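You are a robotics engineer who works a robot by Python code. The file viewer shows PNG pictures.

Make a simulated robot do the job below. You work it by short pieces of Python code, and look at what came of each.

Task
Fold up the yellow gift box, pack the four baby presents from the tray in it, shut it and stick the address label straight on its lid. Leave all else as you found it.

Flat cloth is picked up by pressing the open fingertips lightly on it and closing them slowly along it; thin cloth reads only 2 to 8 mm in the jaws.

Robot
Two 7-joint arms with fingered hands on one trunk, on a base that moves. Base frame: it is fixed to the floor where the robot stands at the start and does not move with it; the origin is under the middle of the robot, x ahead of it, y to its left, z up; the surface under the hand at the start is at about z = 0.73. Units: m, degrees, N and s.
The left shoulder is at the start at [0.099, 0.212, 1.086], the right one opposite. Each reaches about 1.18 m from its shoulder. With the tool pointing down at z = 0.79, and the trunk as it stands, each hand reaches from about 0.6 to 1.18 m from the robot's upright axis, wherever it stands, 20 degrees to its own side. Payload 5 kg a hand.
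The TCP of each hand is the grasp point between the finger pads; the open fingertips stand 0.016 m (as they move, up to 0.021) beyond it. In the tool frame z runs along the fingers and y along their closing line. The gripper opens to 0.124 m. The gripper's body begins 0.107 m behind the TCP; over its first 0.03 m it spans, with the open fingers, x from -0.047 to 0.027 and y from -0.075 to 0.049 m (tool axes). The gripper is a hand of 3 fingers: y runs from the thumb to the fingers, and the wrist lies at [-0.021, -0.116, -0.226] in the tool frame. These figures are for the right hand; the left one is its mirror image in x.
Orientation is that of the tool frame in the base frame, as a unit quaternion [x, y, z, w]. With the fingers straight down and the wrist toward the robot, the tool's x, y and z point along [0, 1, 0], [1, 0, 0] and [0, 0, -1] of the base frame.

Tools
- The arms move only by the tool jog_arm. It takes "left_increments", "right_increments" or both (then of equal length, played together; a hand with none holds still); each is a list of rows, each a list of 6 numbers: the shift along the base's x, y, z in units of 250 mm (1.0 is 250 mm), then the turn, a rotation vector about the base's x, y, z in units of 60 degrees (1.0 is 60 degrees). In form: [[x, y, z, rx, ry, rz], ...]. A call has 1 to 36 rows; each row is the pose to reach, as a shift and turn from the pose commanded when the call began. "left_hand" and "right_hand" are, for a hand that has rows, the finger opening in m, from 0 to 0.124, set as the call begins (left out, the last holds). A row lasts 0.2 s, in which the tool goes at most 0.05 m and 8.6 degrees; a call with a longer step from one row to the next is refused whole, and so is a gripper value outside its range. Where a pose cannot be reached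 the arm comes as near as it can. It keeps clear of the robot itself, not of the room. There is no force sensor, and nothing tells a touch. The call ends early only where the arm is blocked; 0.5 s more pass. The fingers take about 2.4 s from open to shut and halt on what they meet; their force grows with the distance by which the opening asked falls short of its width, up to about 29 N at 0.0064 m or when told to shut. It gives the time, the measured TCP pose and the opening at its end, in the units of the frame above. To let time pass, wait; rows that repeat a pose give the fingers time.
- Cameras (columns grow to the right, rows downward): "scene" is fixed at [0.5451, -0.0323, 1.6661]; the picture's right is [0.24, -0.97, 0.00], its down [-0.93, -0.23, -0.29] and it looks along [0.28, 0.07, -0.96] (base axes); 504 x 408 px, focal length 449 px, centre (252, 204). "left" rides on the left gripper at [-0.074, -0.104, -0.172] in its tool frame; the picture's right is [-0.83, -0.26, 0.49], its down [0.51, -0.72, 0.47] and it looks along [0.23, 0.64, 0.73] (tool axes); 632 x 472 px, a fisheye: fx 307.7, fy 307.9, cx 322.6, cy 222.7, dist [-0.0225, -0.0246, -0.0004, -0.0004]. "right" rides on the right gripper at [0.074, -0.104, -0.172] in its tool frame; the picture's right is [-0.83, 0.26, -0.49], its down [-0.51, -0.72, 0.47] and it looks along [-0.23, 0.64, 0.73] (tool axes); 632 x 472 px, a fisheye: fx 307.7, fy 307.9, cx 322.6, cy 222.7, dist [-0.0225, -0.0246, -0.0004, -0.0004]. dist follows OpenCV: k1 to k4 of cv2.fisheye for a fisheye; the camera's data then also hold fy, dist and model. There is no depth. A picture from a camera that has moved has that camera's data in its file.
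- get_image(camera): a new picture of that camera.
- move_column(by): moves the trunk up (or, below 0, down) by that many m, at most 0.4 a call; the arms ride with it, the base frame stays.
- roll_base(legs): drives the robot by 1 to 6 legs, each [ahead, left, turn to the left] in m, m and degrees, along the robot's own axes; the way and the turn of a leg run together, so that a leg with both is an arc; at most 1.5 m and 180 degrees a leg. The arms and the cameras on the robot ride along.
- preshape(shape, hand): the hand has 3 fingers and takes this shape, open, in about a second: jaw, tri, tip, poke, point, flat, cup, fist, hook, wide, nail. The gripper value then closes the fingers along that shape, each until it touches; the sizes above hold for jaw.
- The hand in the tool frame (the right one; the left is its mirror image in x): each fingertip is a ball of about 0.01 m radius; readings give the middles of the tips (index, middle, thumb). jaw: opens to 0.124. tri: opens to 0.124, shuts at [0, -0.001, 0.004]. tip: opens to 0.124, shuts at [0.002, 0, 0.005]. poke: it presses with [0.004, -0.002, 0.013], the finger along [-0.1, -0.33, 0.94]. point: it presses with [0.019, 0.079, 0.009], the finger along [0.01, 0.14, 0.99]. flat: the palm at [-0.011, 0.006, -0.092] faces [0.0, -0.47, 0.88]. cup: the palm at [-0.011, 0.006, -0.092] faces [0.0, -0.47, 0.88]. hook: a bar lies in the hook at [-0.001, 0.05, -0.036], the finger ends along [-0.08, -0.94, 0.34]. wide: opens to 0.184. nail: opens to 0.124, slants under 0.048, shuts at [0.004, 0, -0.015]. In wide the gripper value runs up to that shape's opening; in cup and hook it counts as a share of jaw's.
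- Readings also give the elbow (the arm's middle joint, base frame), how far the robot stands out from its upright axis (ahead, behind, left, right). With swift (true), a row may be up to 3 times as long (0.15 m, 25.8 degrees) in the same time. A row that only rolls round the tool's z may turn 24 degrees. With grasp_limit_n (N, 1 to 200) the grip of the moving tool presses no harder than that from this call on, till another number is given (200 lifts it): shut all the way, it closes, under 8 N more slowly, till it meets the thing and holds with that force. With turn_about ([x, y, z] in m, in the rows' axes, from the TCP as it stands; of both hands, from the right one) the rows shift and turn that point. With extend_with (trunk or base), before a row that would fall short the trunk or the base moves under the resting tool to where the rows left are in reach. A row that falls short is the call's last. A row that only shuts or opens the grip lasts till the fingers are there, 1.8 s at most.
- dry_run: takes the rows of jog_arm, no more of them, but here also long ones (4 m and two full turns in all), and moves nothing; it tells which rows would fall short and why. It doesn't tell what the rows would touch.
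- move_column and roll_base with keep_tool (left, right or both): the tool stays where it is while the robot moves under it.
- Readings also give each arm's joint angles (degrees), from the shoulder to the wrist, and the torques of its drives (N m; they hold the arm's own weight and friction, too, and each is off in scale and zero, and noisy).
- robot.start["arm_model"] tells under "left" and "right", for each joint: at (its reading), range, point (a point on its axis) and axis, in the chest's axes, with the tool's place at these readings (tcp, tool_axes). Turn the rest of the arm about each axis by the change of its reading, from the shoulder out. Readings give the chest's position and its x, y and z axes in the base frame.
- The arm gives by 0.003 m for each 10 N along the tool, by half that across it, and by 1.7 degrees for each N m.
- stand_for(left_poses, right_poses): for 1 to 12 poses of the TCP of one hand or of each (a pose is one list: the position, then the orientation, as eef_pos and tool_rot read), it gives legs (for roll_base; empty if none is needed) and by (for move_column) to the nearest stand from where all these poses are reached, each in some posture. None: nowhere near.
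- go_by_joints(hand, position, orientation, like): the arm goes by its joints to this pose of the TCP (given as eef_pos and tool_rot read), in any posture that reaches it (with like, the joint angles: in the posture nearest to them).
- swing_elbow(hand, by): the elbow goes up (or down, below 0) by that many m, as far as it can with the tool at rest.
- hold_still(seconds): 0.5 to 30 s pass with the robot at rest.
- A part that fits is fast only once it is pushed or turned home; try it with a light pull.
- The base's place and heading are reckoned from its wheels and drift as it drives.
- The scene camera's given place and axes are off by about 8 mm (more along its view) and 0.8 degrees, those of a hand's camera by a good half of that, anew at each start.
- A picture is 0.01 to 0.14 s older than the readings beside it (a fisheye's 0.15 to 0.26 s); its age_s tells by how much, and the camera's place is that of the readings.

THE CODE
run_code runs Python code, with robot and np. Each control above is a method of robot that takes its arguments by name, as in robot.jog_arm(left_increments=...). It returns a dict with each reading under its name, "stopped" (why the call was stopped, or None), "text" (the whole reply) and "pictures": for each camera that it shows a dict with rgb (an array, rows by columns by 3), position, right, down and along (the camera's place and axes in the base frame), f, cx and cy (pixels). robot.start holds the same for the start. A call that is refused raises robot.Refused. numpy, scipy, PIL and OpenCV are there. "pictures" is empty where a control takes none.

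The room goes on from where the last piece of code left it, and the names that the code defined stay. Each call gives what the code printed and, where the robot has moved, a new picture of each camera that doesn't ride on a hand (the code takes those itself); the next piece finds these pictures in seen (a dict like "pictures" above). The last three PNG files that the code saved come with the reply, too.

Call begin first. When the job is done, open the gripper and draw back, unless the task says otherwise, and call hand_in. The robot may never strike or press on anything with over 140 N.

Request:
begin()

```text
The code runs in /workdir/runs/start0.
time: 0.0
left_eef_pos: [0.6429, 0.3124, 0.9285]
left_tool_rot: [0.707, 0.707, -0.001, 0.0]
left_finger_gap: 0.1233
left_shape: jaw
left_fingertips: [[-0.0081, 0.0707, 0.0041], [0.0165, 0.0714, 0.0048], [0.0, -0.0719, 0.0021]]
left_joint angles: [71.5, 50.0, -10.0, 130.7, 51.7, -107.2, 37.8]
left_joint torques: [22.62, 14.99, 11.4, 3.13, -0.84, 1.13, 0.35]
left_elbow: [0.3085, 0.5721, 0.8506]
right_eef_pos: [0.7197, -0.1711, 0.9347]
right_tool_rot: [0.707, 0.707, 0.001, 0.0]
right_finger_gap: 0.1236
right_shape: jaw
right_fingertips: [[0.009, 0.071, 0.0034], [-0.0165, 0.0718, 0.0049], [-0.0003, -0.0721, 0.0017]]
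right_joint angles: [103.2, 48.3, -51.9, 121.8, -126.8, 97.8, -122.3]
right_joint torques: [37.51, 2.75, 14.21, -0.46, -1.38, -0.68, -0.08]
right_elbow: [0.4208, -0.5475, 0.9771]
trunk travel left (down, up): [-0.275, 0.288]
robot x, y, heading: [-0.0001, 0.0022, 0.1]
stands out: [0.816, 0.297, 0.671, 0.641]
chest position: [0.0836, 0.0011, 1.0982]
chest axes: [[0.8074, 0.0, -0.59], [0.0, 1.0, 0.0], [0.59, 0.0, 0.8074]]
at 0 s; pictures: scene
```

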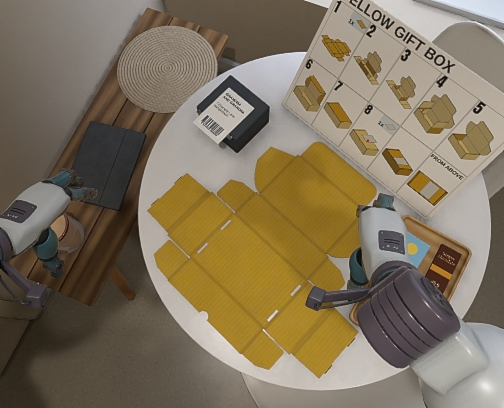

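```python
from PIL import Image
import cv2, json
print(robot.start.keys())
print(robot.start['arm_model'])
def save(img,name,scale=1):
    im=Image.fromarray(img)
    if scale!=1: im=im.resize((int(im.width*scale),int(im.height*scale)),Image.LANCZOS)
    im.save(name)
P={}
for c in ['scene','left','right']:
    r=robot.get_image(camera=c)
    P[c]=r['pictures'][c]
    print({k:v for k,v in P[c].items() if k!='rgb'})
save(P['scene']['rgb'],'s.png',3)
save(P['left']['rgb'],'l.png',2)
save(P['right']['rgb'],'r.png',2)
```

```text
dict_keys(['stopped', 'text', 'time', 'left_eef_pos', 'left_tool_rot', 'left_finger_gap', 'left_shape', 'left_fingertips', 'left_joint angles', 'left_joint torques', 'left_elbow', 'right_eef_pos', 'right_tool_rot', 'right_finger_gap', 'right_shape', 'right_fingertips', 'right_joint angles', 'right_joint torques', 'right_elbow', 'trunk travel left (down, up)', 'robot x, y, heading', 'stands out', 'chest position', 'chest axes', 'pictures', 'arm_model'])
{'left': {'at': [71.47, 50.01, -10.02, 130.75, 51.65, -107.24, 37.76], 'range': [[-66.0, 170.0], [-23.0, 147.0], [-147.0, 147.0], [2.0, 144.0], [-164.0, 164.0], [-115.0, 115.0], [-172.0, 172.0]], 'point': [[0.02, 0.1279, 0.0], [0.02, 0.2117, 0.0], [0.1075, 0.3217, -0.0293], [0.3273, 0.5742, -0.0657], [0.345, 0.5098, 0.0639], [0.3255, 0.3342, 0.3067], [0.3782, 0.3342, 0.2907]], 'axis': [[0.0, -1.0, 0.0], [0.3178, 0.0, 0.9481], [-0.6094, -0.7661, 0.2043], [0.66, -0.6329, -0.4048], [0.0649, 0.5848, -0.8086], [-0.1775, -0.7906, -0.5861], [-0.9571, 0.0001, 0.2898]], 'slides': [False, False, False, False, False, False, False], 'tcp': [0.5521, 0.3128, 0.1929], 'tool_axes': [[0.0001, 1.0, 0.0], [0.8074, -0.0001, 0.59], [0.59, 0.0, -0.8074]]}, 'right': {'at': [103.25, 48.26, -51.87, 121.78, -126.83, 97.75, -122.26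], 'range': [[-66.0, 170.0], [-23.0, 147.0], [-147.0, 147.0], [2.0, 144.0], [-164.0, 164.0], [-115.0, 115.0], [-172.0, 172.0]], 'point': [[0.02, -0.128, 0.0], [0.02, -0.2117, 0.0], [0.113, -0.3188, 0.0219], [0.3454, -0.5499, 0.0994], [0.3767, -0.4444, 0.195], [0.384, -0.1927, 0.3586], [0.4366, -0.1927, 0.3427]], 'axis': [[0.0, -1.0, 0.0], [0.2292, 0.0, -0.9734], [0.648, -0.7462, 0.1526], [-0.6288, -0.4111, 0.66], [0.0241, 0.8381, 0.5449], [-0.2451, 0.5334, -0.8096], [0.9571, 0.0, -0.2898]], 'slides': [False, False, False, False, False, False, False], 'tcp': [0.6105, -0.1714, 0.2448], 'tool_axes': [[-0.0001, 1.0, -0.0003], [0.8074, 0.0003, 0.59], [0.59, -0.0002, -0.8074]]}}
{'position': array([ 0.5451, -0.0323,  1.6661]), 'right': array([ 0.2366, -0.9716,  0.    ]), 'down': array([-0.9302, -0.2265, -0.289 ]), 'along': array([ 0.2808,  0.0684, -0.9573]), 'f': 448.9, 'cx': 252.0, 'cy': 204.0, 'age_s': 0.062}
{'position': array([0.5412, 0.2394, 1.1002]), 'right': array([-0.2621, -0.8298, -0.4927]), 'down': array([-0.721 ,  0.5076, -0.4716]), 'along': array([ 0.6414,  0.2317, -0.7314]), 'f': 307.7, 'cx': 322.6, 'cy': 222.7, 'fy': 307.9, 'dist': array([-0.0225, -0.0246, -0.0004, -0.0004]), 'model': 'fisheye', 'age_s': 0.205}
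{'position': array([ 0.617 , -0.0975,  1.1057]), 'right': array([ 0.2615, -0.8303,  0.4921]), 'down': array([-0.7215, -0.5067, -0.4718]), 'along': array([ 0.6411, -0.2317, -0.7316]), 'f': 307.7, 'cx': 322.6, 'cy': 222.7, 'fy': 307.9, 'dist': array([-0.0225, -0.0246, -0.0004, -0.0004]), 'model': 'fisheye', 'age_s': 0.229}
at 0 s; pictures: s.png, l.png, r.png
```

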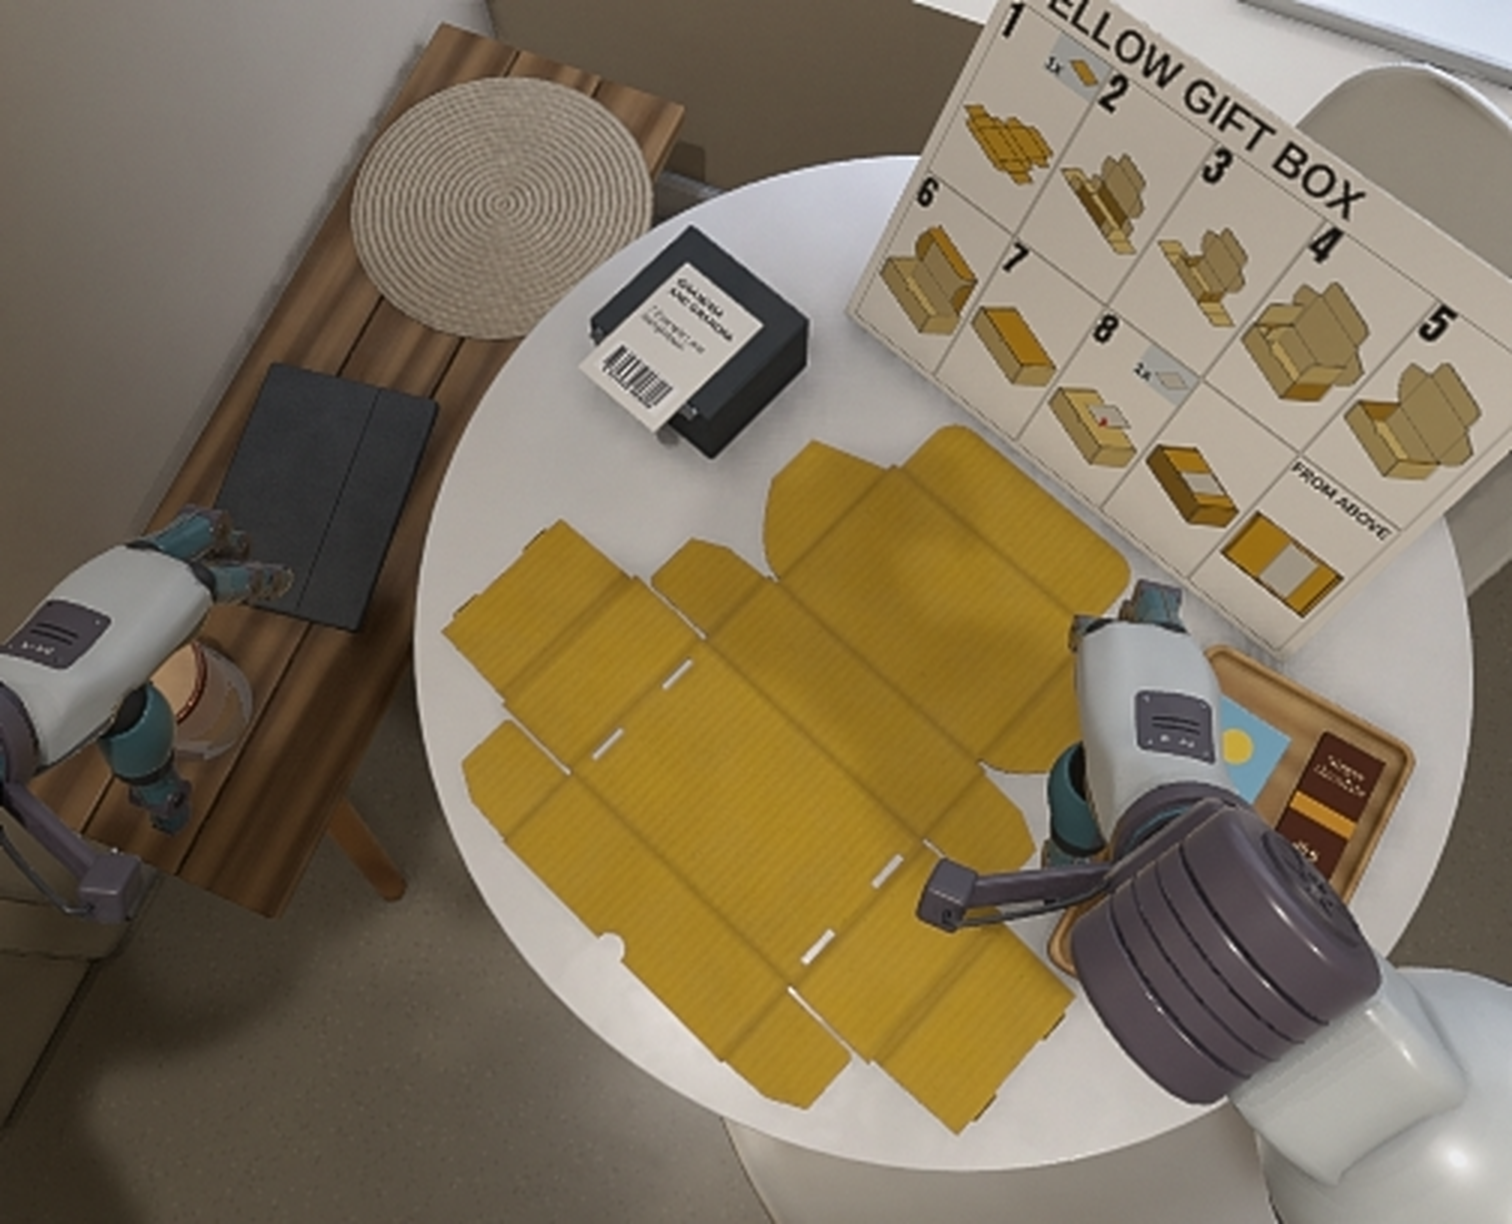

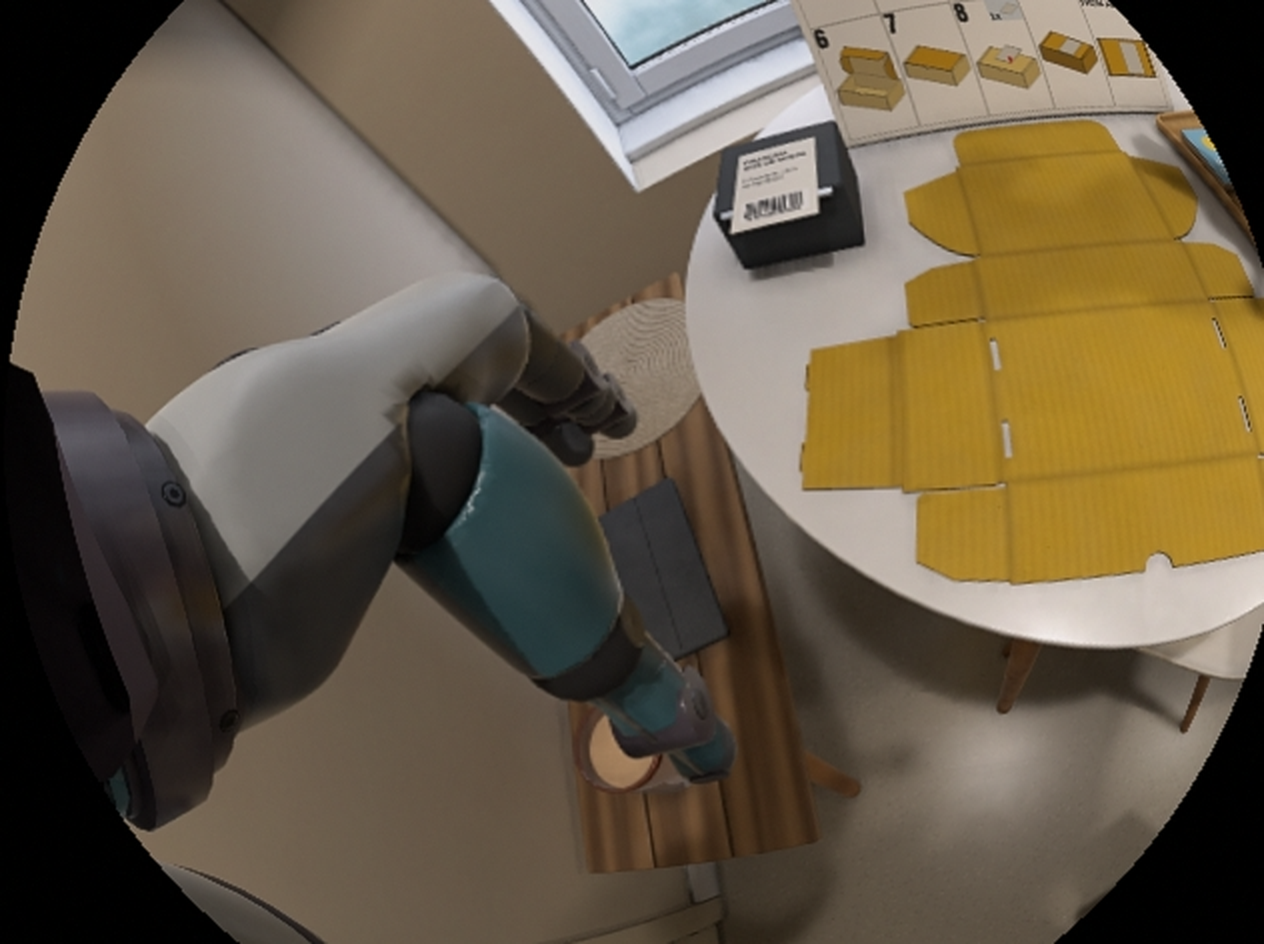

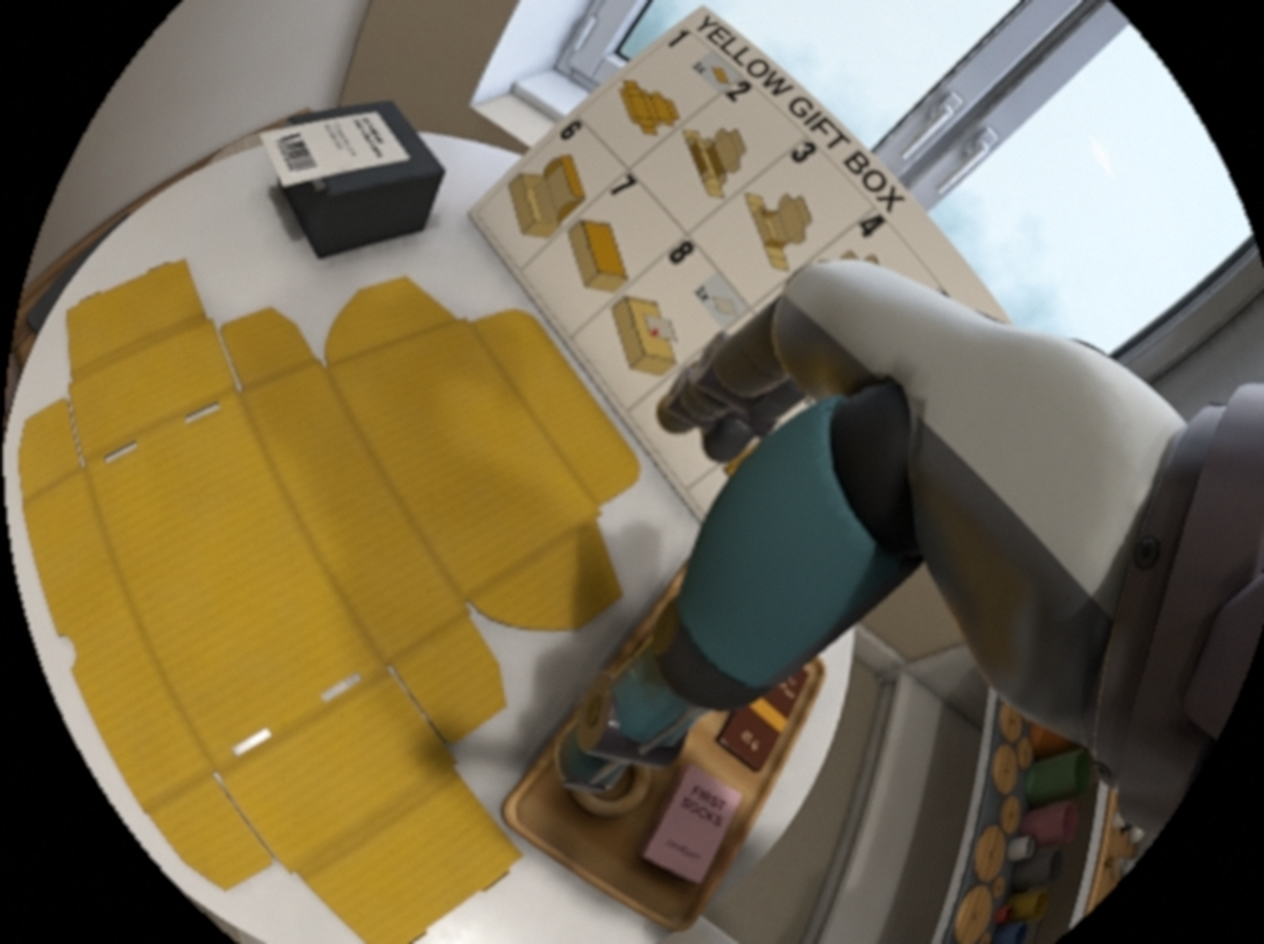

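```python
from scipy.spatial.transform import Rotation as Rot
np.set_printoptions(precision=4,suppress=True,linewidth=160)
def ray(p,u,v):
    x=(u-p['cx'])/p['f']; y=(v-p['cy'])/p.get('fy',p['f'])
    if p.get('model')=='fisheye':
        td=np.hypot(x,y); k=p['dist']; t=td
        for i in range(20):
            fv=t*(1+k[0]*t**2+k[1]*t**4+k[2]*t**6+k[3]*t**8)-td
            df=1+3*k[0]*t**2+5*k[1]*t**4+7*k[2]*t**6+9*k[3]*t**8
            t-=fv/df
        s=np.sin(t)/td if td>1e-9 else 1
        d=x*s*p['right']+y*s*p['down']+np.cos(t)*p['along']
    else: d=x*p['right']+y*p['down']+p['along']
    return d/np.linalg.norm(d)
def onz(p,u,v,z):
    d=ray(p,u,v); return p['position']+d*(z-p['position'][2])/d[2]
def proj(p,X):
    X=np.asarray(X,float); d=X-p['position']
    x=d@p['right'];y=d@p['down'];z=d@p['along']
    if p.get('model')=='fisheye':
        r=np.hypot(x,y); t=np.arctan2(r,z); k=p['dist']
        td=t*(1+k[0]*t**2+k[1]*t**4+k[2]*t**6+k[3]*t**8)
        s=td/np.maximum(r,1e-12)
        return np.stack([p['cx']+p['f']*x*s,p['cy']+p['fy']*y*s],-1)
    return np.stack([p['cx']+p['f']*x/z,p['cy']+p['f']*y/z],-1)
def rect(p,o,ex,ey,w,h,res):
    # picture of the plane o+a*ex+b*ey ; a in 0..w to the right, b in 0..h downward
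    a=(np.arange(int(w/res))+.5)*res; b=(np.arange(int(h/res))+.5)*res
    A,B=np.meshgrid(a,b)
    X=np.asarray(o)+A[...,None]*np.asarray(ex)+B[...,None]*np.asarray(ey)
    uv=proj(p,X).astype(np.float32)
    return cv2.remap(p['rgb'],uv[...,0],uv[...,1],cv2.INTER_CUBIC)
S=P['scene']
src=np.float32([[1005,-5],[1600,330],[1283,650],[848,313]])/3
M=cv2.getPerspectiveTransform(src,np.float32([[0,0],[1500,0],[1500,900],[0,900]]))
save(cv2.warpPerspective(S['rgb'],M,(1500,900),flags=cv2.INTER_CUBIC),'b.png')
for uv in [(848,313),(1283,650),(570,773),(790,987),(925,838),(705,637),(957,1133),(443,632),(950,425)]:
    print(uv,onz(S,uv[0]/3,uv[1]/3,0.73))
```

```text
(848, 313) [1.0728 0.0225 0.73  ]
(1283, 650) [ 0.8817 -0.3408  0.73  ]
(570, 773) [0.6743 0.1333 0.73  ]
(790, 987) [ 0.5701 -0.0496  0.73  ]
(925, 838) [ 0.6888 -0.1175  0.73  ]
(705, 637) [0.7926 0.0659 0.73  ]
(957, 1133) [ 0.5068 -0.1761  0.73  ]
(443, 632) [0.7515 0.2508 0.73  ]
(950, 425) [ 0.9983 -0.0732  0.73  ]
at 0 s; pictures: b.png
```

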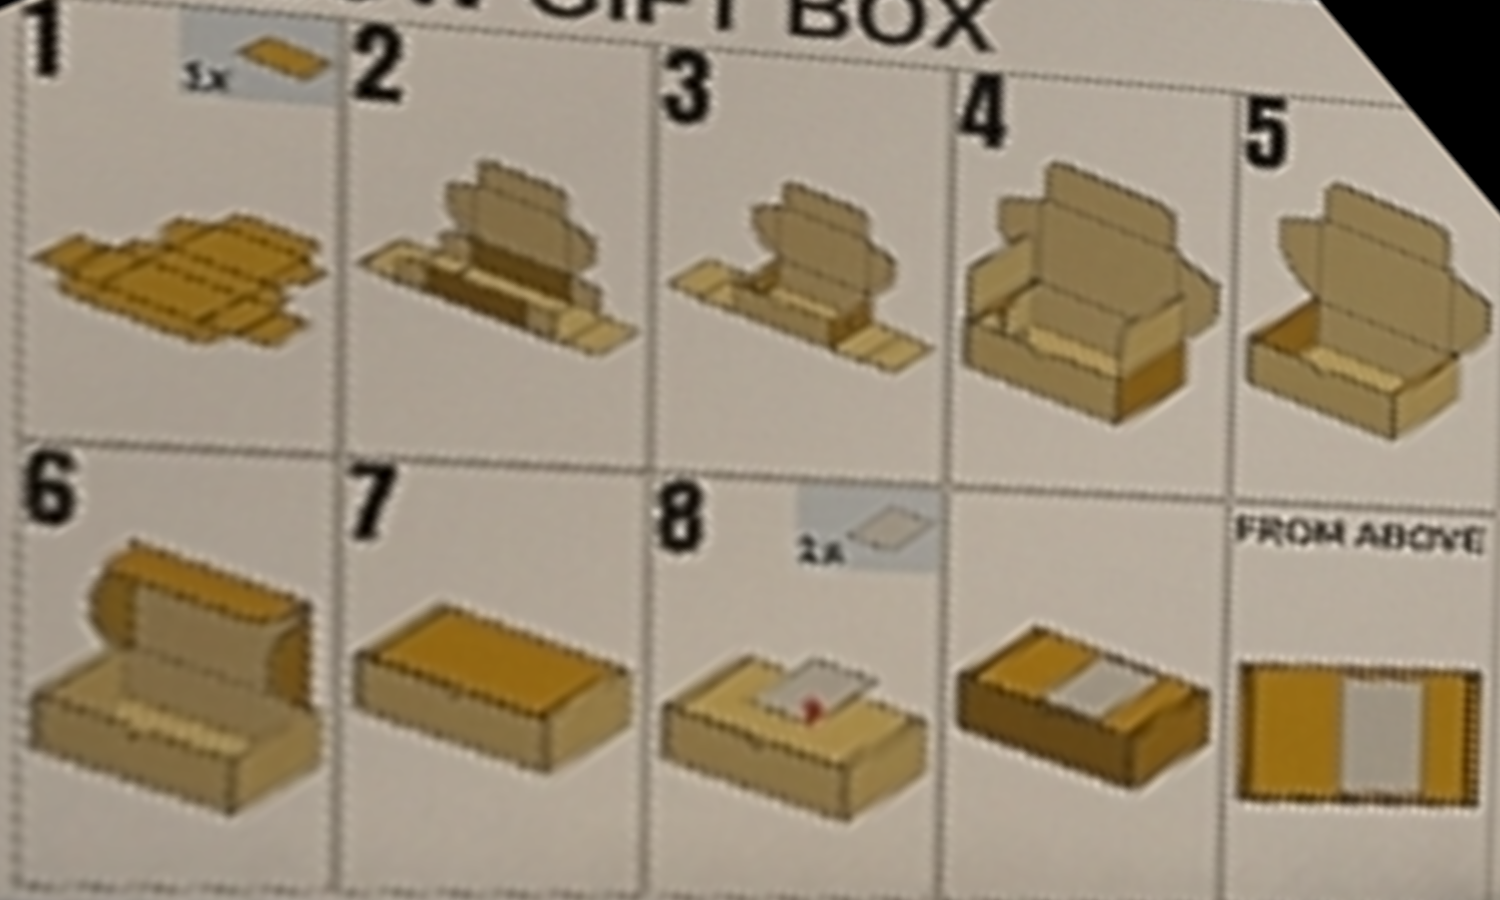

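```python
LAST=dict(robot.start)
CMD={}
def meas(h,r=None):
    r=r or LAST
    return np.array(r[h+'_eef_pos'],float),Rot.from_quat(r[h+'_tool_rot'])
def sync(h=None):
    for k in (['left','right'] if h is None else [h]): CMD[k]=meas(k)
sync()
def upd(r):
    for k,v in r.items():
        if k!='pictures': LAST[k]=v
    return r
def img(c):
    r=robot.get_image(camera=c); upd(r); return r['pictures'][c]
def topmap(p,z=0.73,x0=0.38,x1=1.2,y0=-0.55,y1=0.35,res=0.0006):
    im=rect(p,[x1,y1,z],[0,-1,0],[-1,0,0],y1-y0,x1-x0,res).copy()
    for x in np.arange(np.ceil(x0*10)/10,x1,0.1):
        v=int((x1-x)/res); cv2.line(im,(0,v),(20,v),(255,0,0),1); cv2.putText(im,'%.1f'%x,(22,v+4),0,0.5,(255,0,0),1)
    for y in np.arange(np.ceil(y0*10)/10,y1,0.1):
        u=int((y1-y)/res); cv2.line(im,(u,0),(u,20),(255,0,0),1); cv2.putText(im,'%.1f'%y,(u-12,34),0,0.5,(255,0,0),1)
    return im
save(topmap(P['scene']),'m1.png'); save(topmap(P['left']),'m2.png'); save(topmap(P['right']),'m3.png')
print(robot.get_image(camera='scene')['text'])
```

```text
taken
at 0 s; pictures: m1.png, m2.png, m3.png
```

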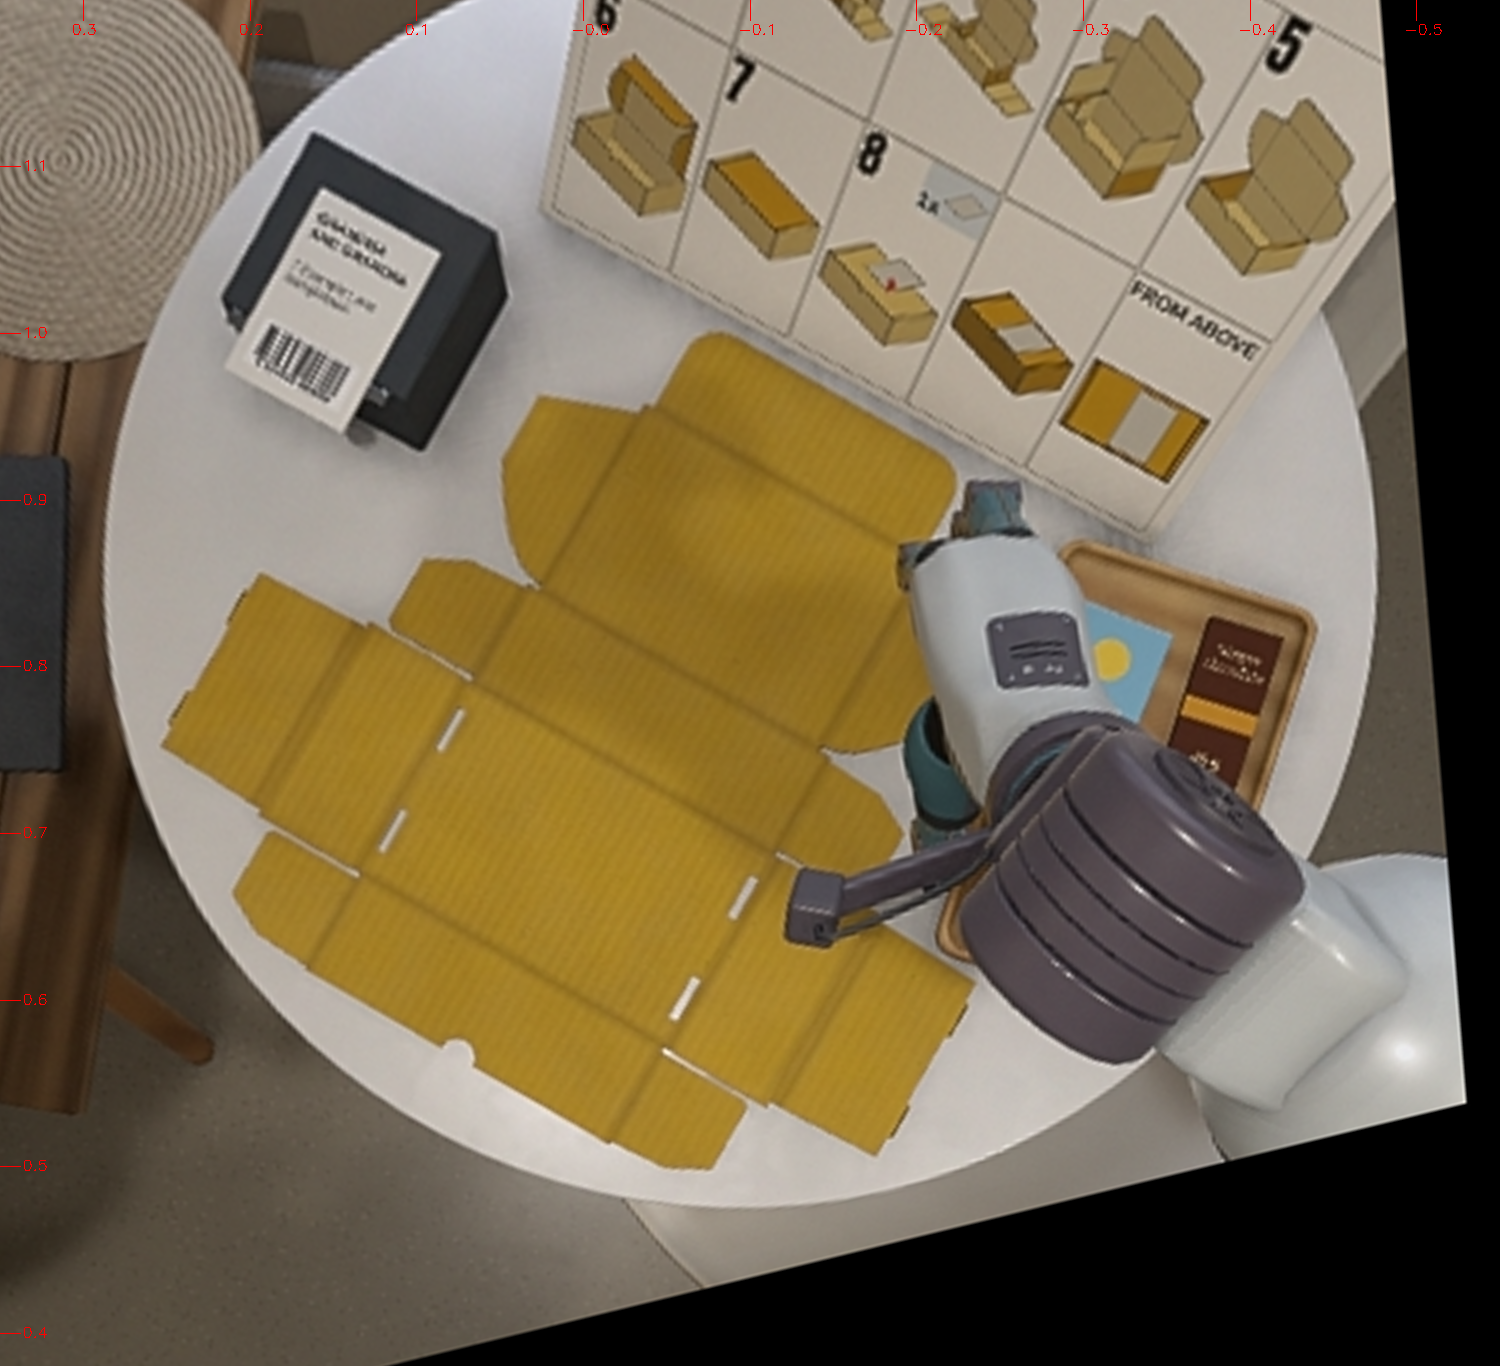

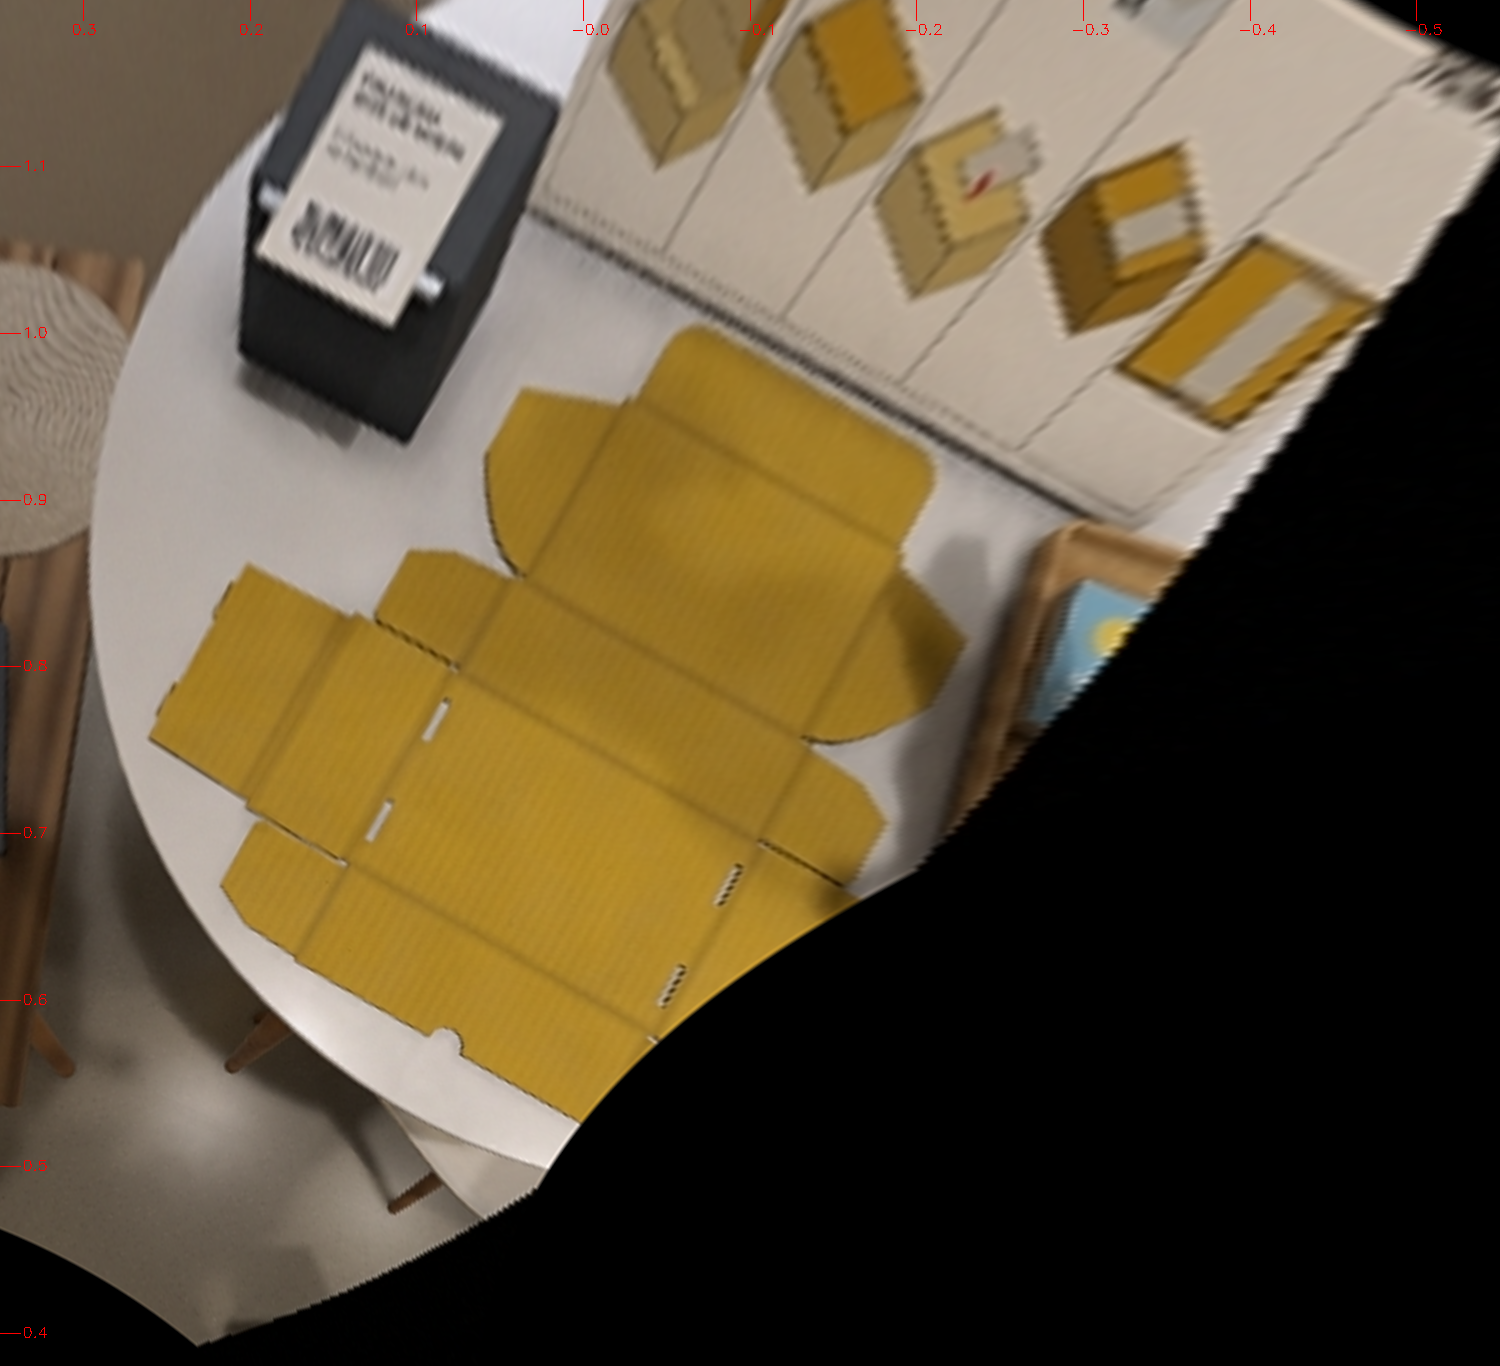

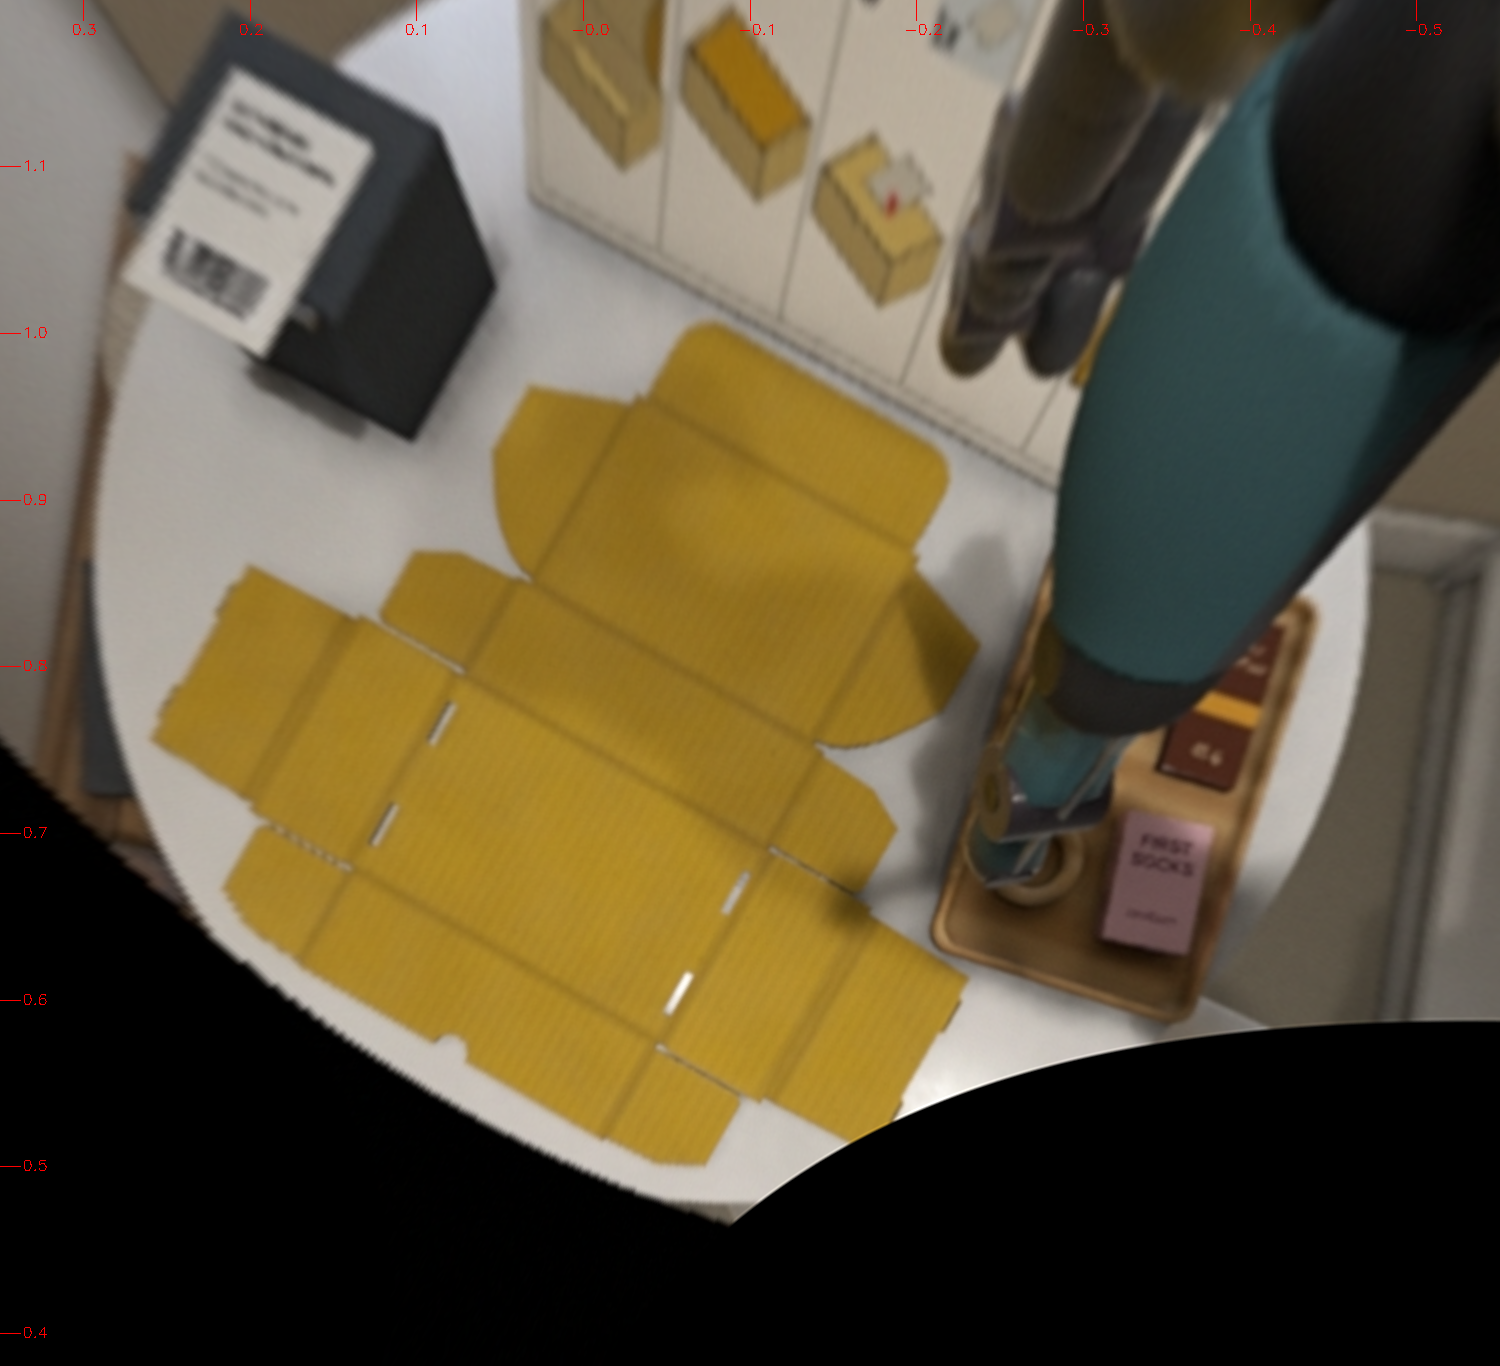

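```python
R0=Rot.from_matrix(np.array([[0,1,0],[1,0,0],[0,0,-1.]]).T)
def Rz(a): return Rot.from_euler('z',a,degrees=True)
def Ry(a): return Rot.from_euler('y',a,degrees=True)
def Rx(a): return Rot.from_euler('x',a,degrees=True)
def interp(a,b,t):
    return (a[0]+(b[0]-a[0])*t, Rot.from_rotvec((b[1]*a[1].inv()).as_rotvec()*t)*a[1])
def dens(starts,ways,step,rstep):
    # starts: dict hand->pose ; ways: dict hand->list of poses (equal lengths)
    out={h:[] for h in ways}; cur=dict(starts)
    n=len(next(iter(ways.values())))
    for i in range(n):
        k=1
        for h in ways:
            b=ways[h][i]
            k=max(k,int(np.ceil(np.linalg.norm(b[0]-cur[h][0])/step-1e-6)),int(np.ceil(np.degrees((b[1]*cur[h][1].inv()).magnitude())/rstep-1e-6)))
        for h in ways:
            for j in range(1,k+1): out[h].append(interp(cur[h],ways[h][i],j/k))
            cur[h]=ways[h][i]
    return out
def rows(c,ps):
    return [[float(x) for x in np.r_[(p[0]-c[0])/0.25,np.degrees((p[1]*c[1].inv()).as_rotvec())/60]] for p in ps]
def aslist(w):
    if isinstance(w,tuple): w=[w]
    return [(np.array(p[0],float),p[1]) for p in w]
def err(h):
    m=meas(h); return (m[0]-CMD[h][0])*1000, np.degrees((m[1]*CMD[h][1].inv()).as_rotvec())
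def go(L=None,R=None,lh=None,rh=None,step=0.03,rstep=6,quiet=False,hold=0,**kw):
    ways={}
    if L is not None: ways['left']=aslist(L)
    if R is not None: ways['right']=aslist(R)
    if lh is not None and L is None: ways['left']=[CMD['left']]*(len(ways['right']) if 'right' in ways else 1)
    if rh is not None and R is None: ways['right']=[CMD['right']]*(len(ways['left']) if 'left' in ways else 1)
    D=dens(CMD,ways,step,rstep)
    for h in D: D[h]+= [D[h][-1]]*hold
    n=len(next(iter(D.values()))); i=0; ok=True
    while i<n:
        j=i+1
        while j<n and j-i<36 and all(np.degrees((D[h][j][1]*CMD[h][1].inv()).magnitude())<150 for h in D): j+=1
        a={h+'_increments':rows(CMD[h],D[h][i:j]) for h in D}
        if i==0:
            if lh is not None: a['left_hand']=float(lh)
            if rh is not None: a['right_hand']=float(rh)
        r=upd(robot.jog_arm(**a,**kw))
        for h in D: CMD[h]=D[h][j-1]
        if r['stopped']:
            print('STOPPED',r['stopped']); print(r['text'][:600]); ok=False
            for h in D: print(h,'err',*err(h)); sync(h)
            break
        i=j
    if not quiet:
        for h in D:
            e=err(h); print(h,'pos',meas(h)[0],'err mm',e[0].round(1),'deg',e[1].round(1),'gap',LAST[h+'_finger_gap'])
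    return ok
def dry(L=None,R=None):
    a={}
    if L is not None: a['left_increments']=rows(CMD['left'],aslist(L))
    if R is not None: a['right_increments']=rows(CMD['right'],aslist(R))
    return robot.dry_run(**a)['text']
print(dry(L=([0.55,0.3,1.0],Rz(70)*R0)))
print(dry(R=([0.6,-0.25,1.0],Rz(-60)*R0)))
print(robot.start['text'])
```

```text
every row is in reach
left fingertips at the last pose, as now bent (base frame): [[0.582, 0.364, 0.996], [0.559, 0.373, 0.995], [0.525, 0.233, 0.998]]
every row is in reach
right fingertips at the last pose, as now bent (base frame): [[0.644, -0.307, 0.997], [0.623, -0.321, 0.996], [0.564, -0.188, 0.999]]
time: 0.0
left_eef_pos: [0.6429, 0.3124, 0.9285]
left_tool_rot: [0.707, 0.707, -0.001, 0.0]
left_finger_gap: 0.1233
left_shape: jaw
left_fingertips: [[-0.0081, 0.0707, 0.0041], [0.0165, 0.0714, 0.0048], [0.0, -0.0719, 0.0021]]
left_joint angles: [71.5, 50.0, -10.0, 130.7, 51.7, -107.2, 37.8]
left_joint torques: [22.62, 14.99, 11.4, 3.13, -0.84, 1.13, 0.35]
left_elbow: [0.3085, 0.5721, 0.8506]
right_eef_pos: [0.7197, -0.1711, 0.9347]
right_tool_rot: [0.707, 0.707, 0.001, 0.0]
right_finger_gap: 0.1236
right_shape: jaw
right_fingertips: [[0.009, 0.071, 0.0034], [-0.0165, 0.0718, 0.0049], [-0.0003, -0.0721, 0.0017]]
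right_joint angles: [103.2, 48.3, -51.9, 121.8, -126.8, 97.8, -122.3]
right_joint torques: [37.51, 2.75, 14.21, -0.46, -1.38, -0.68, -0.08]
right_elbow: [0.4208, -0.5475, 0.9771]
trunk travel left (down, up): [-0.275, 0.288]
robot x, y, heading: [-0.0001, 0.0022, 0.1]
stands out: [0.816, 0.297, 0.671, 0.641]
chest position: [0.0836, 0.0011, 1.0982]
chest axes: [[0.8074, 0.0, -0.59], [0.0, 1.0, 0.0], [0.59, 0.0, 0.8074]]
at 0 s; pictures: scene
```

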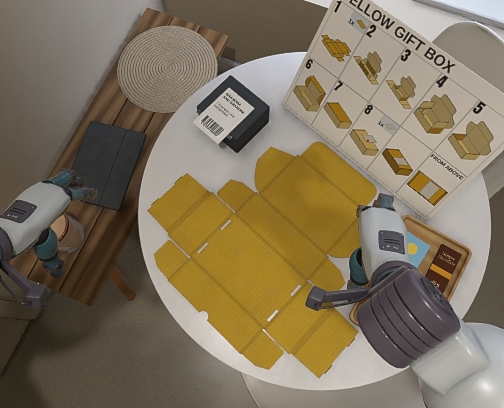

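```python
T=(np.array([0.62,-0.08,1.03]),Rz(75)*Ry(-15)*R0)
print(dry(R=T))
go(R=T)
print(LAST['text'])
p=img('right'); P['r1']=p; save(p['rgb'],'r.png',2)
```

```text
right hand would fall short: row 1 (row 1: joint 7 at its end (1 is at the shoulder); short by 0.036 m and 17.0 degrees; another posture of the arm reaches the last pose; with extend_with the robot looks for a place from which the rows are in reach)
right fingertips at the last pose, as now bent (base frame): [[0.63, -0.011, 1.045], [0.654, -0.016, 1.045], [0.603, -0.147, 1.01]]
right pos [ 0.642 -0.099  1.009] err mm [ 22. -19. -21.] deg [ -2.4   2.7 -17. ] gap 0.1239
time: 2.8
left_eef_pos: [0.6433, 0.3123, 0.9282]
left_tool_rot: [0.707, 0.707, -0.001, 0.0]
left_finger_gap: 0.1233
left_shape: jaw
left_fingertips: [[-0.0081, 0.0707, 0.0041], [0.0165, 0.0714, 0.0048], [0.0, -0.0719, 0.0021]]
left_joint angles: [71.3, 50.0, -10.0, 130.7, 51.6, -107.1, 37.7]
left_joint torques: [23.03, 14.62, 10.84, 3.12, -0.75, 1.0, 0.29]
left_elbow: [0.3085, 0.5721, 0.8506]
right_eef_pos: [0.642, -0.099, 1.009]
right_tool_rot: [0.276, 0.955, 0.102, 0.016]
right_finger_gap: 0.1239
right_shape: jaw
right_fingertips: [[0.009, 0.071, 0.0034], [-0.0165, 0.0718, 0.0049], [-0.0003, -0.0721, 0.0017]]
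right_joint angles: [107.2, 56.4, -50.6, 123.8, -90.1, 66.6, -172.5]
right_joint torques: [32.47, 3.31, 14.03, -3.51, -0.48, -1.5, 0.11]
right_elbow: [0.3796, -0.5931, 1.0165]
right hand out of reach, approached as far as the arm can: row 11 (row 11: joint 7 at its end (1 is at the shoulder); short by 0.012 m and 6.0 degrees)
right joints allow a turn about the tool's z of: [350.0, 0.0]
trunk travel left (down, up): [-0.275, 0.288]
robot x, y, heading: [-0.0001, 0.0022, 0.1]
stands out: [0.738, 0.297, 0.671, 0.687]
chest position: [0.0838, -0.0003, 1.0988]
chest axes: [[0.8075, 0.0001, -0.5898], [0.0, 1.0, 0.0001], [0.5898, -0.0001, 0.8075]]
at 3 s; pictures: scene, r.png
```

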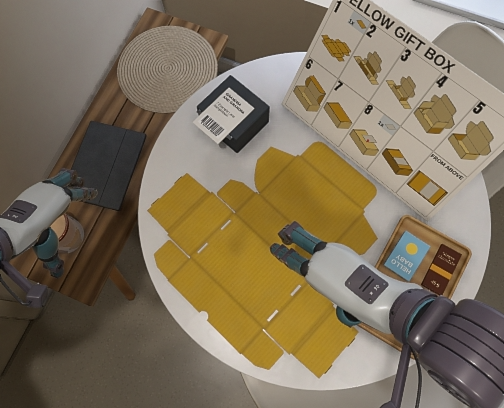

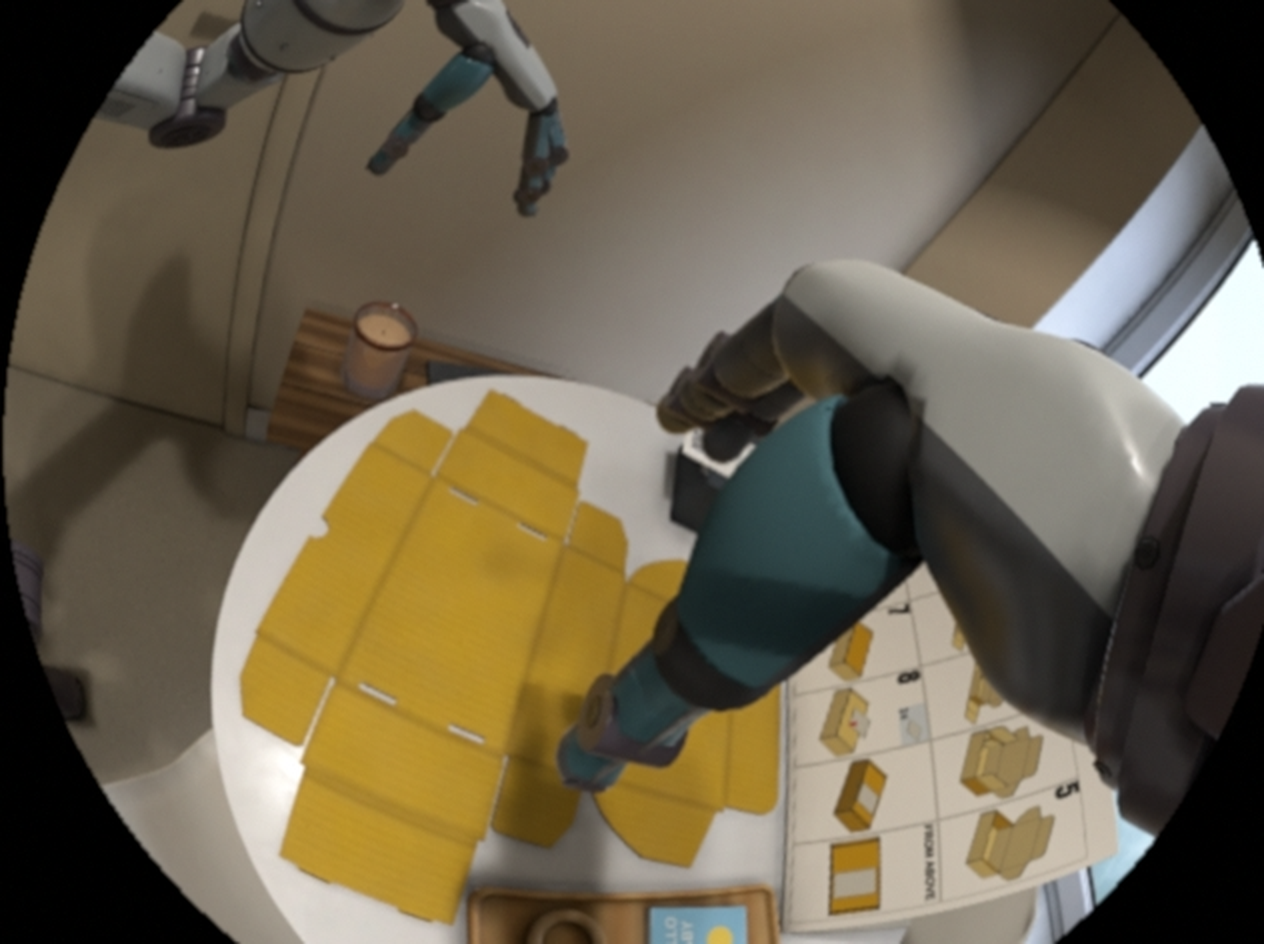

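```python
sync('right')
p=P['r1']
for uv in [(20,370),(120,398),(225,428),(266,440),(85,715),(85,675),(40,560),(40,620)]:
    print(uv,onz(p,uv[0]/2,uv[1]/2,0.0))
print('chair',onz(p,75/2,790/2,0.45),onz(p,213/2,730/2,0.45))
AM=robot.start['arm_model']
def fk_chest(h,q,full=False):
    m=AM[h]; Rm=np.eye(3); t=np.zeros(3); pts=[];axs=[]
    for i in range(7):
        a=Rm@np.array(m['axis'][i]); a/=np.linalg.norm(a); pt=Rm@np.array(m['point'][i])+t
        pts.append(pt);axs.append(a)
        Q=Rot.from_rotvec(a*np.radians(q[i]-m['at'][i])).as_matrix()
        Rm=Q@Rm; t=Q@(t-pt)+pt
    pos=Rm@np.array(m['tcp'])+t; ax=Rm@np.array(m['tool_axes']).T
    return (pos,ax,np.array(pts),np.array(axs))
def chest(): return np.array(LAST['chest position']),np.array(LAST['chest axes']).T
def fk(h,q,ch=None):
    c,A=ch or chest(); pos,ax,pts,axs=fk_chest(h,q)
    return c+A@pos,A@ax,c+pts@A.T,axs@A.T
for h in ['left','right']:
    f=fk(h,LAST[h+'_joint angles']); print(h,f[0],LAST[h+'_eef_pos']); print(f[2]); print('in tool',(f[2]-f[0])@f[1]); print('axis7 tool',f[3][6]@f[1])
```

```text
(20, 370) [-0.2618  0.895   0.    ]
(120, 398) [0.1189 0.8417 0.    ]
(225, 428) [0.4259 0.7863 0.    ]
(266, 440) [0.534  0.7635 0.    ]
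(85, 715) [0.1169 0.0865 0.    ]
(85, 675) [0.1222 0.1669 0.    ]
(40, 560) [-0.0207  0.3918  0.    ]
(40, 620) [-0.0057  0.2608  0.    ]
chair [ 0.2369 -0.1136  0.45  ] [ 0.4482 -0.0146  0.45  ]
left [0.6437 0.3126 0.9276] [0.6433, 0.3123, 0.9282]
[[0.0999 0.1276 1.087 ]
 [0.0999 0.2114 1.087 ]
 [0.1531 0.3214 1.0116]
 [0.3087 0.5739 0.8521]
 [0.3998 0.5096 0.946 ]
 [0.528  0.3342 1.1533]
 [0.5611 0.3341 1.1092]]
in tool [[-0.1854 -0.5437 -0.1589]
 [-0.1016 -0.5438 -0.159 ]
 [ 0.0085 -0.4906 -0.0837]
 [ 0.2612 -0.3351  0.0756]
 [ 0.1969 -0.244  -0.0184]
 [ 0.0214 -0.1158 -0.2256]
 [ 0.0214 -0.0827 -0.1815]]
axis7 tool [-0.     -0.6017 -0.7986]
right [ 0.6437 -0.1008  1.0087] [0.642, -0.099, 1.009]
[[ 0.0999 -0.1283  1.087 ]
 [ 0.0999 -0.212   1.087 ]
 [ 0.1751 -0.3315  1.0612]
 [ 0.3795 -0.5951  1.0151]
 [ 0.466  -0.4958  1.0777]
 [ 0.5819 -0.25    1.2053]
 [ 0.603  -0.2144  1.1691]]
in tool [[ 0.4481 -0.2922 -0.1277]
 [ 0.4036 -0.3614 -0.1434]
 [ 0.2758 -0.426  -0.1342]
 [-0.0386 -0.5459 -0.1211]
 [-0.0573 -0.4057 -0.1564]
 [-0.0213 -0.1157 -0.2255]
 [-0.0213 -0.0827 -0.1816]]
axis7 tool [0.     0.6018 0.7986]
at 3 s; pictures: none, as the robot has not moved
```

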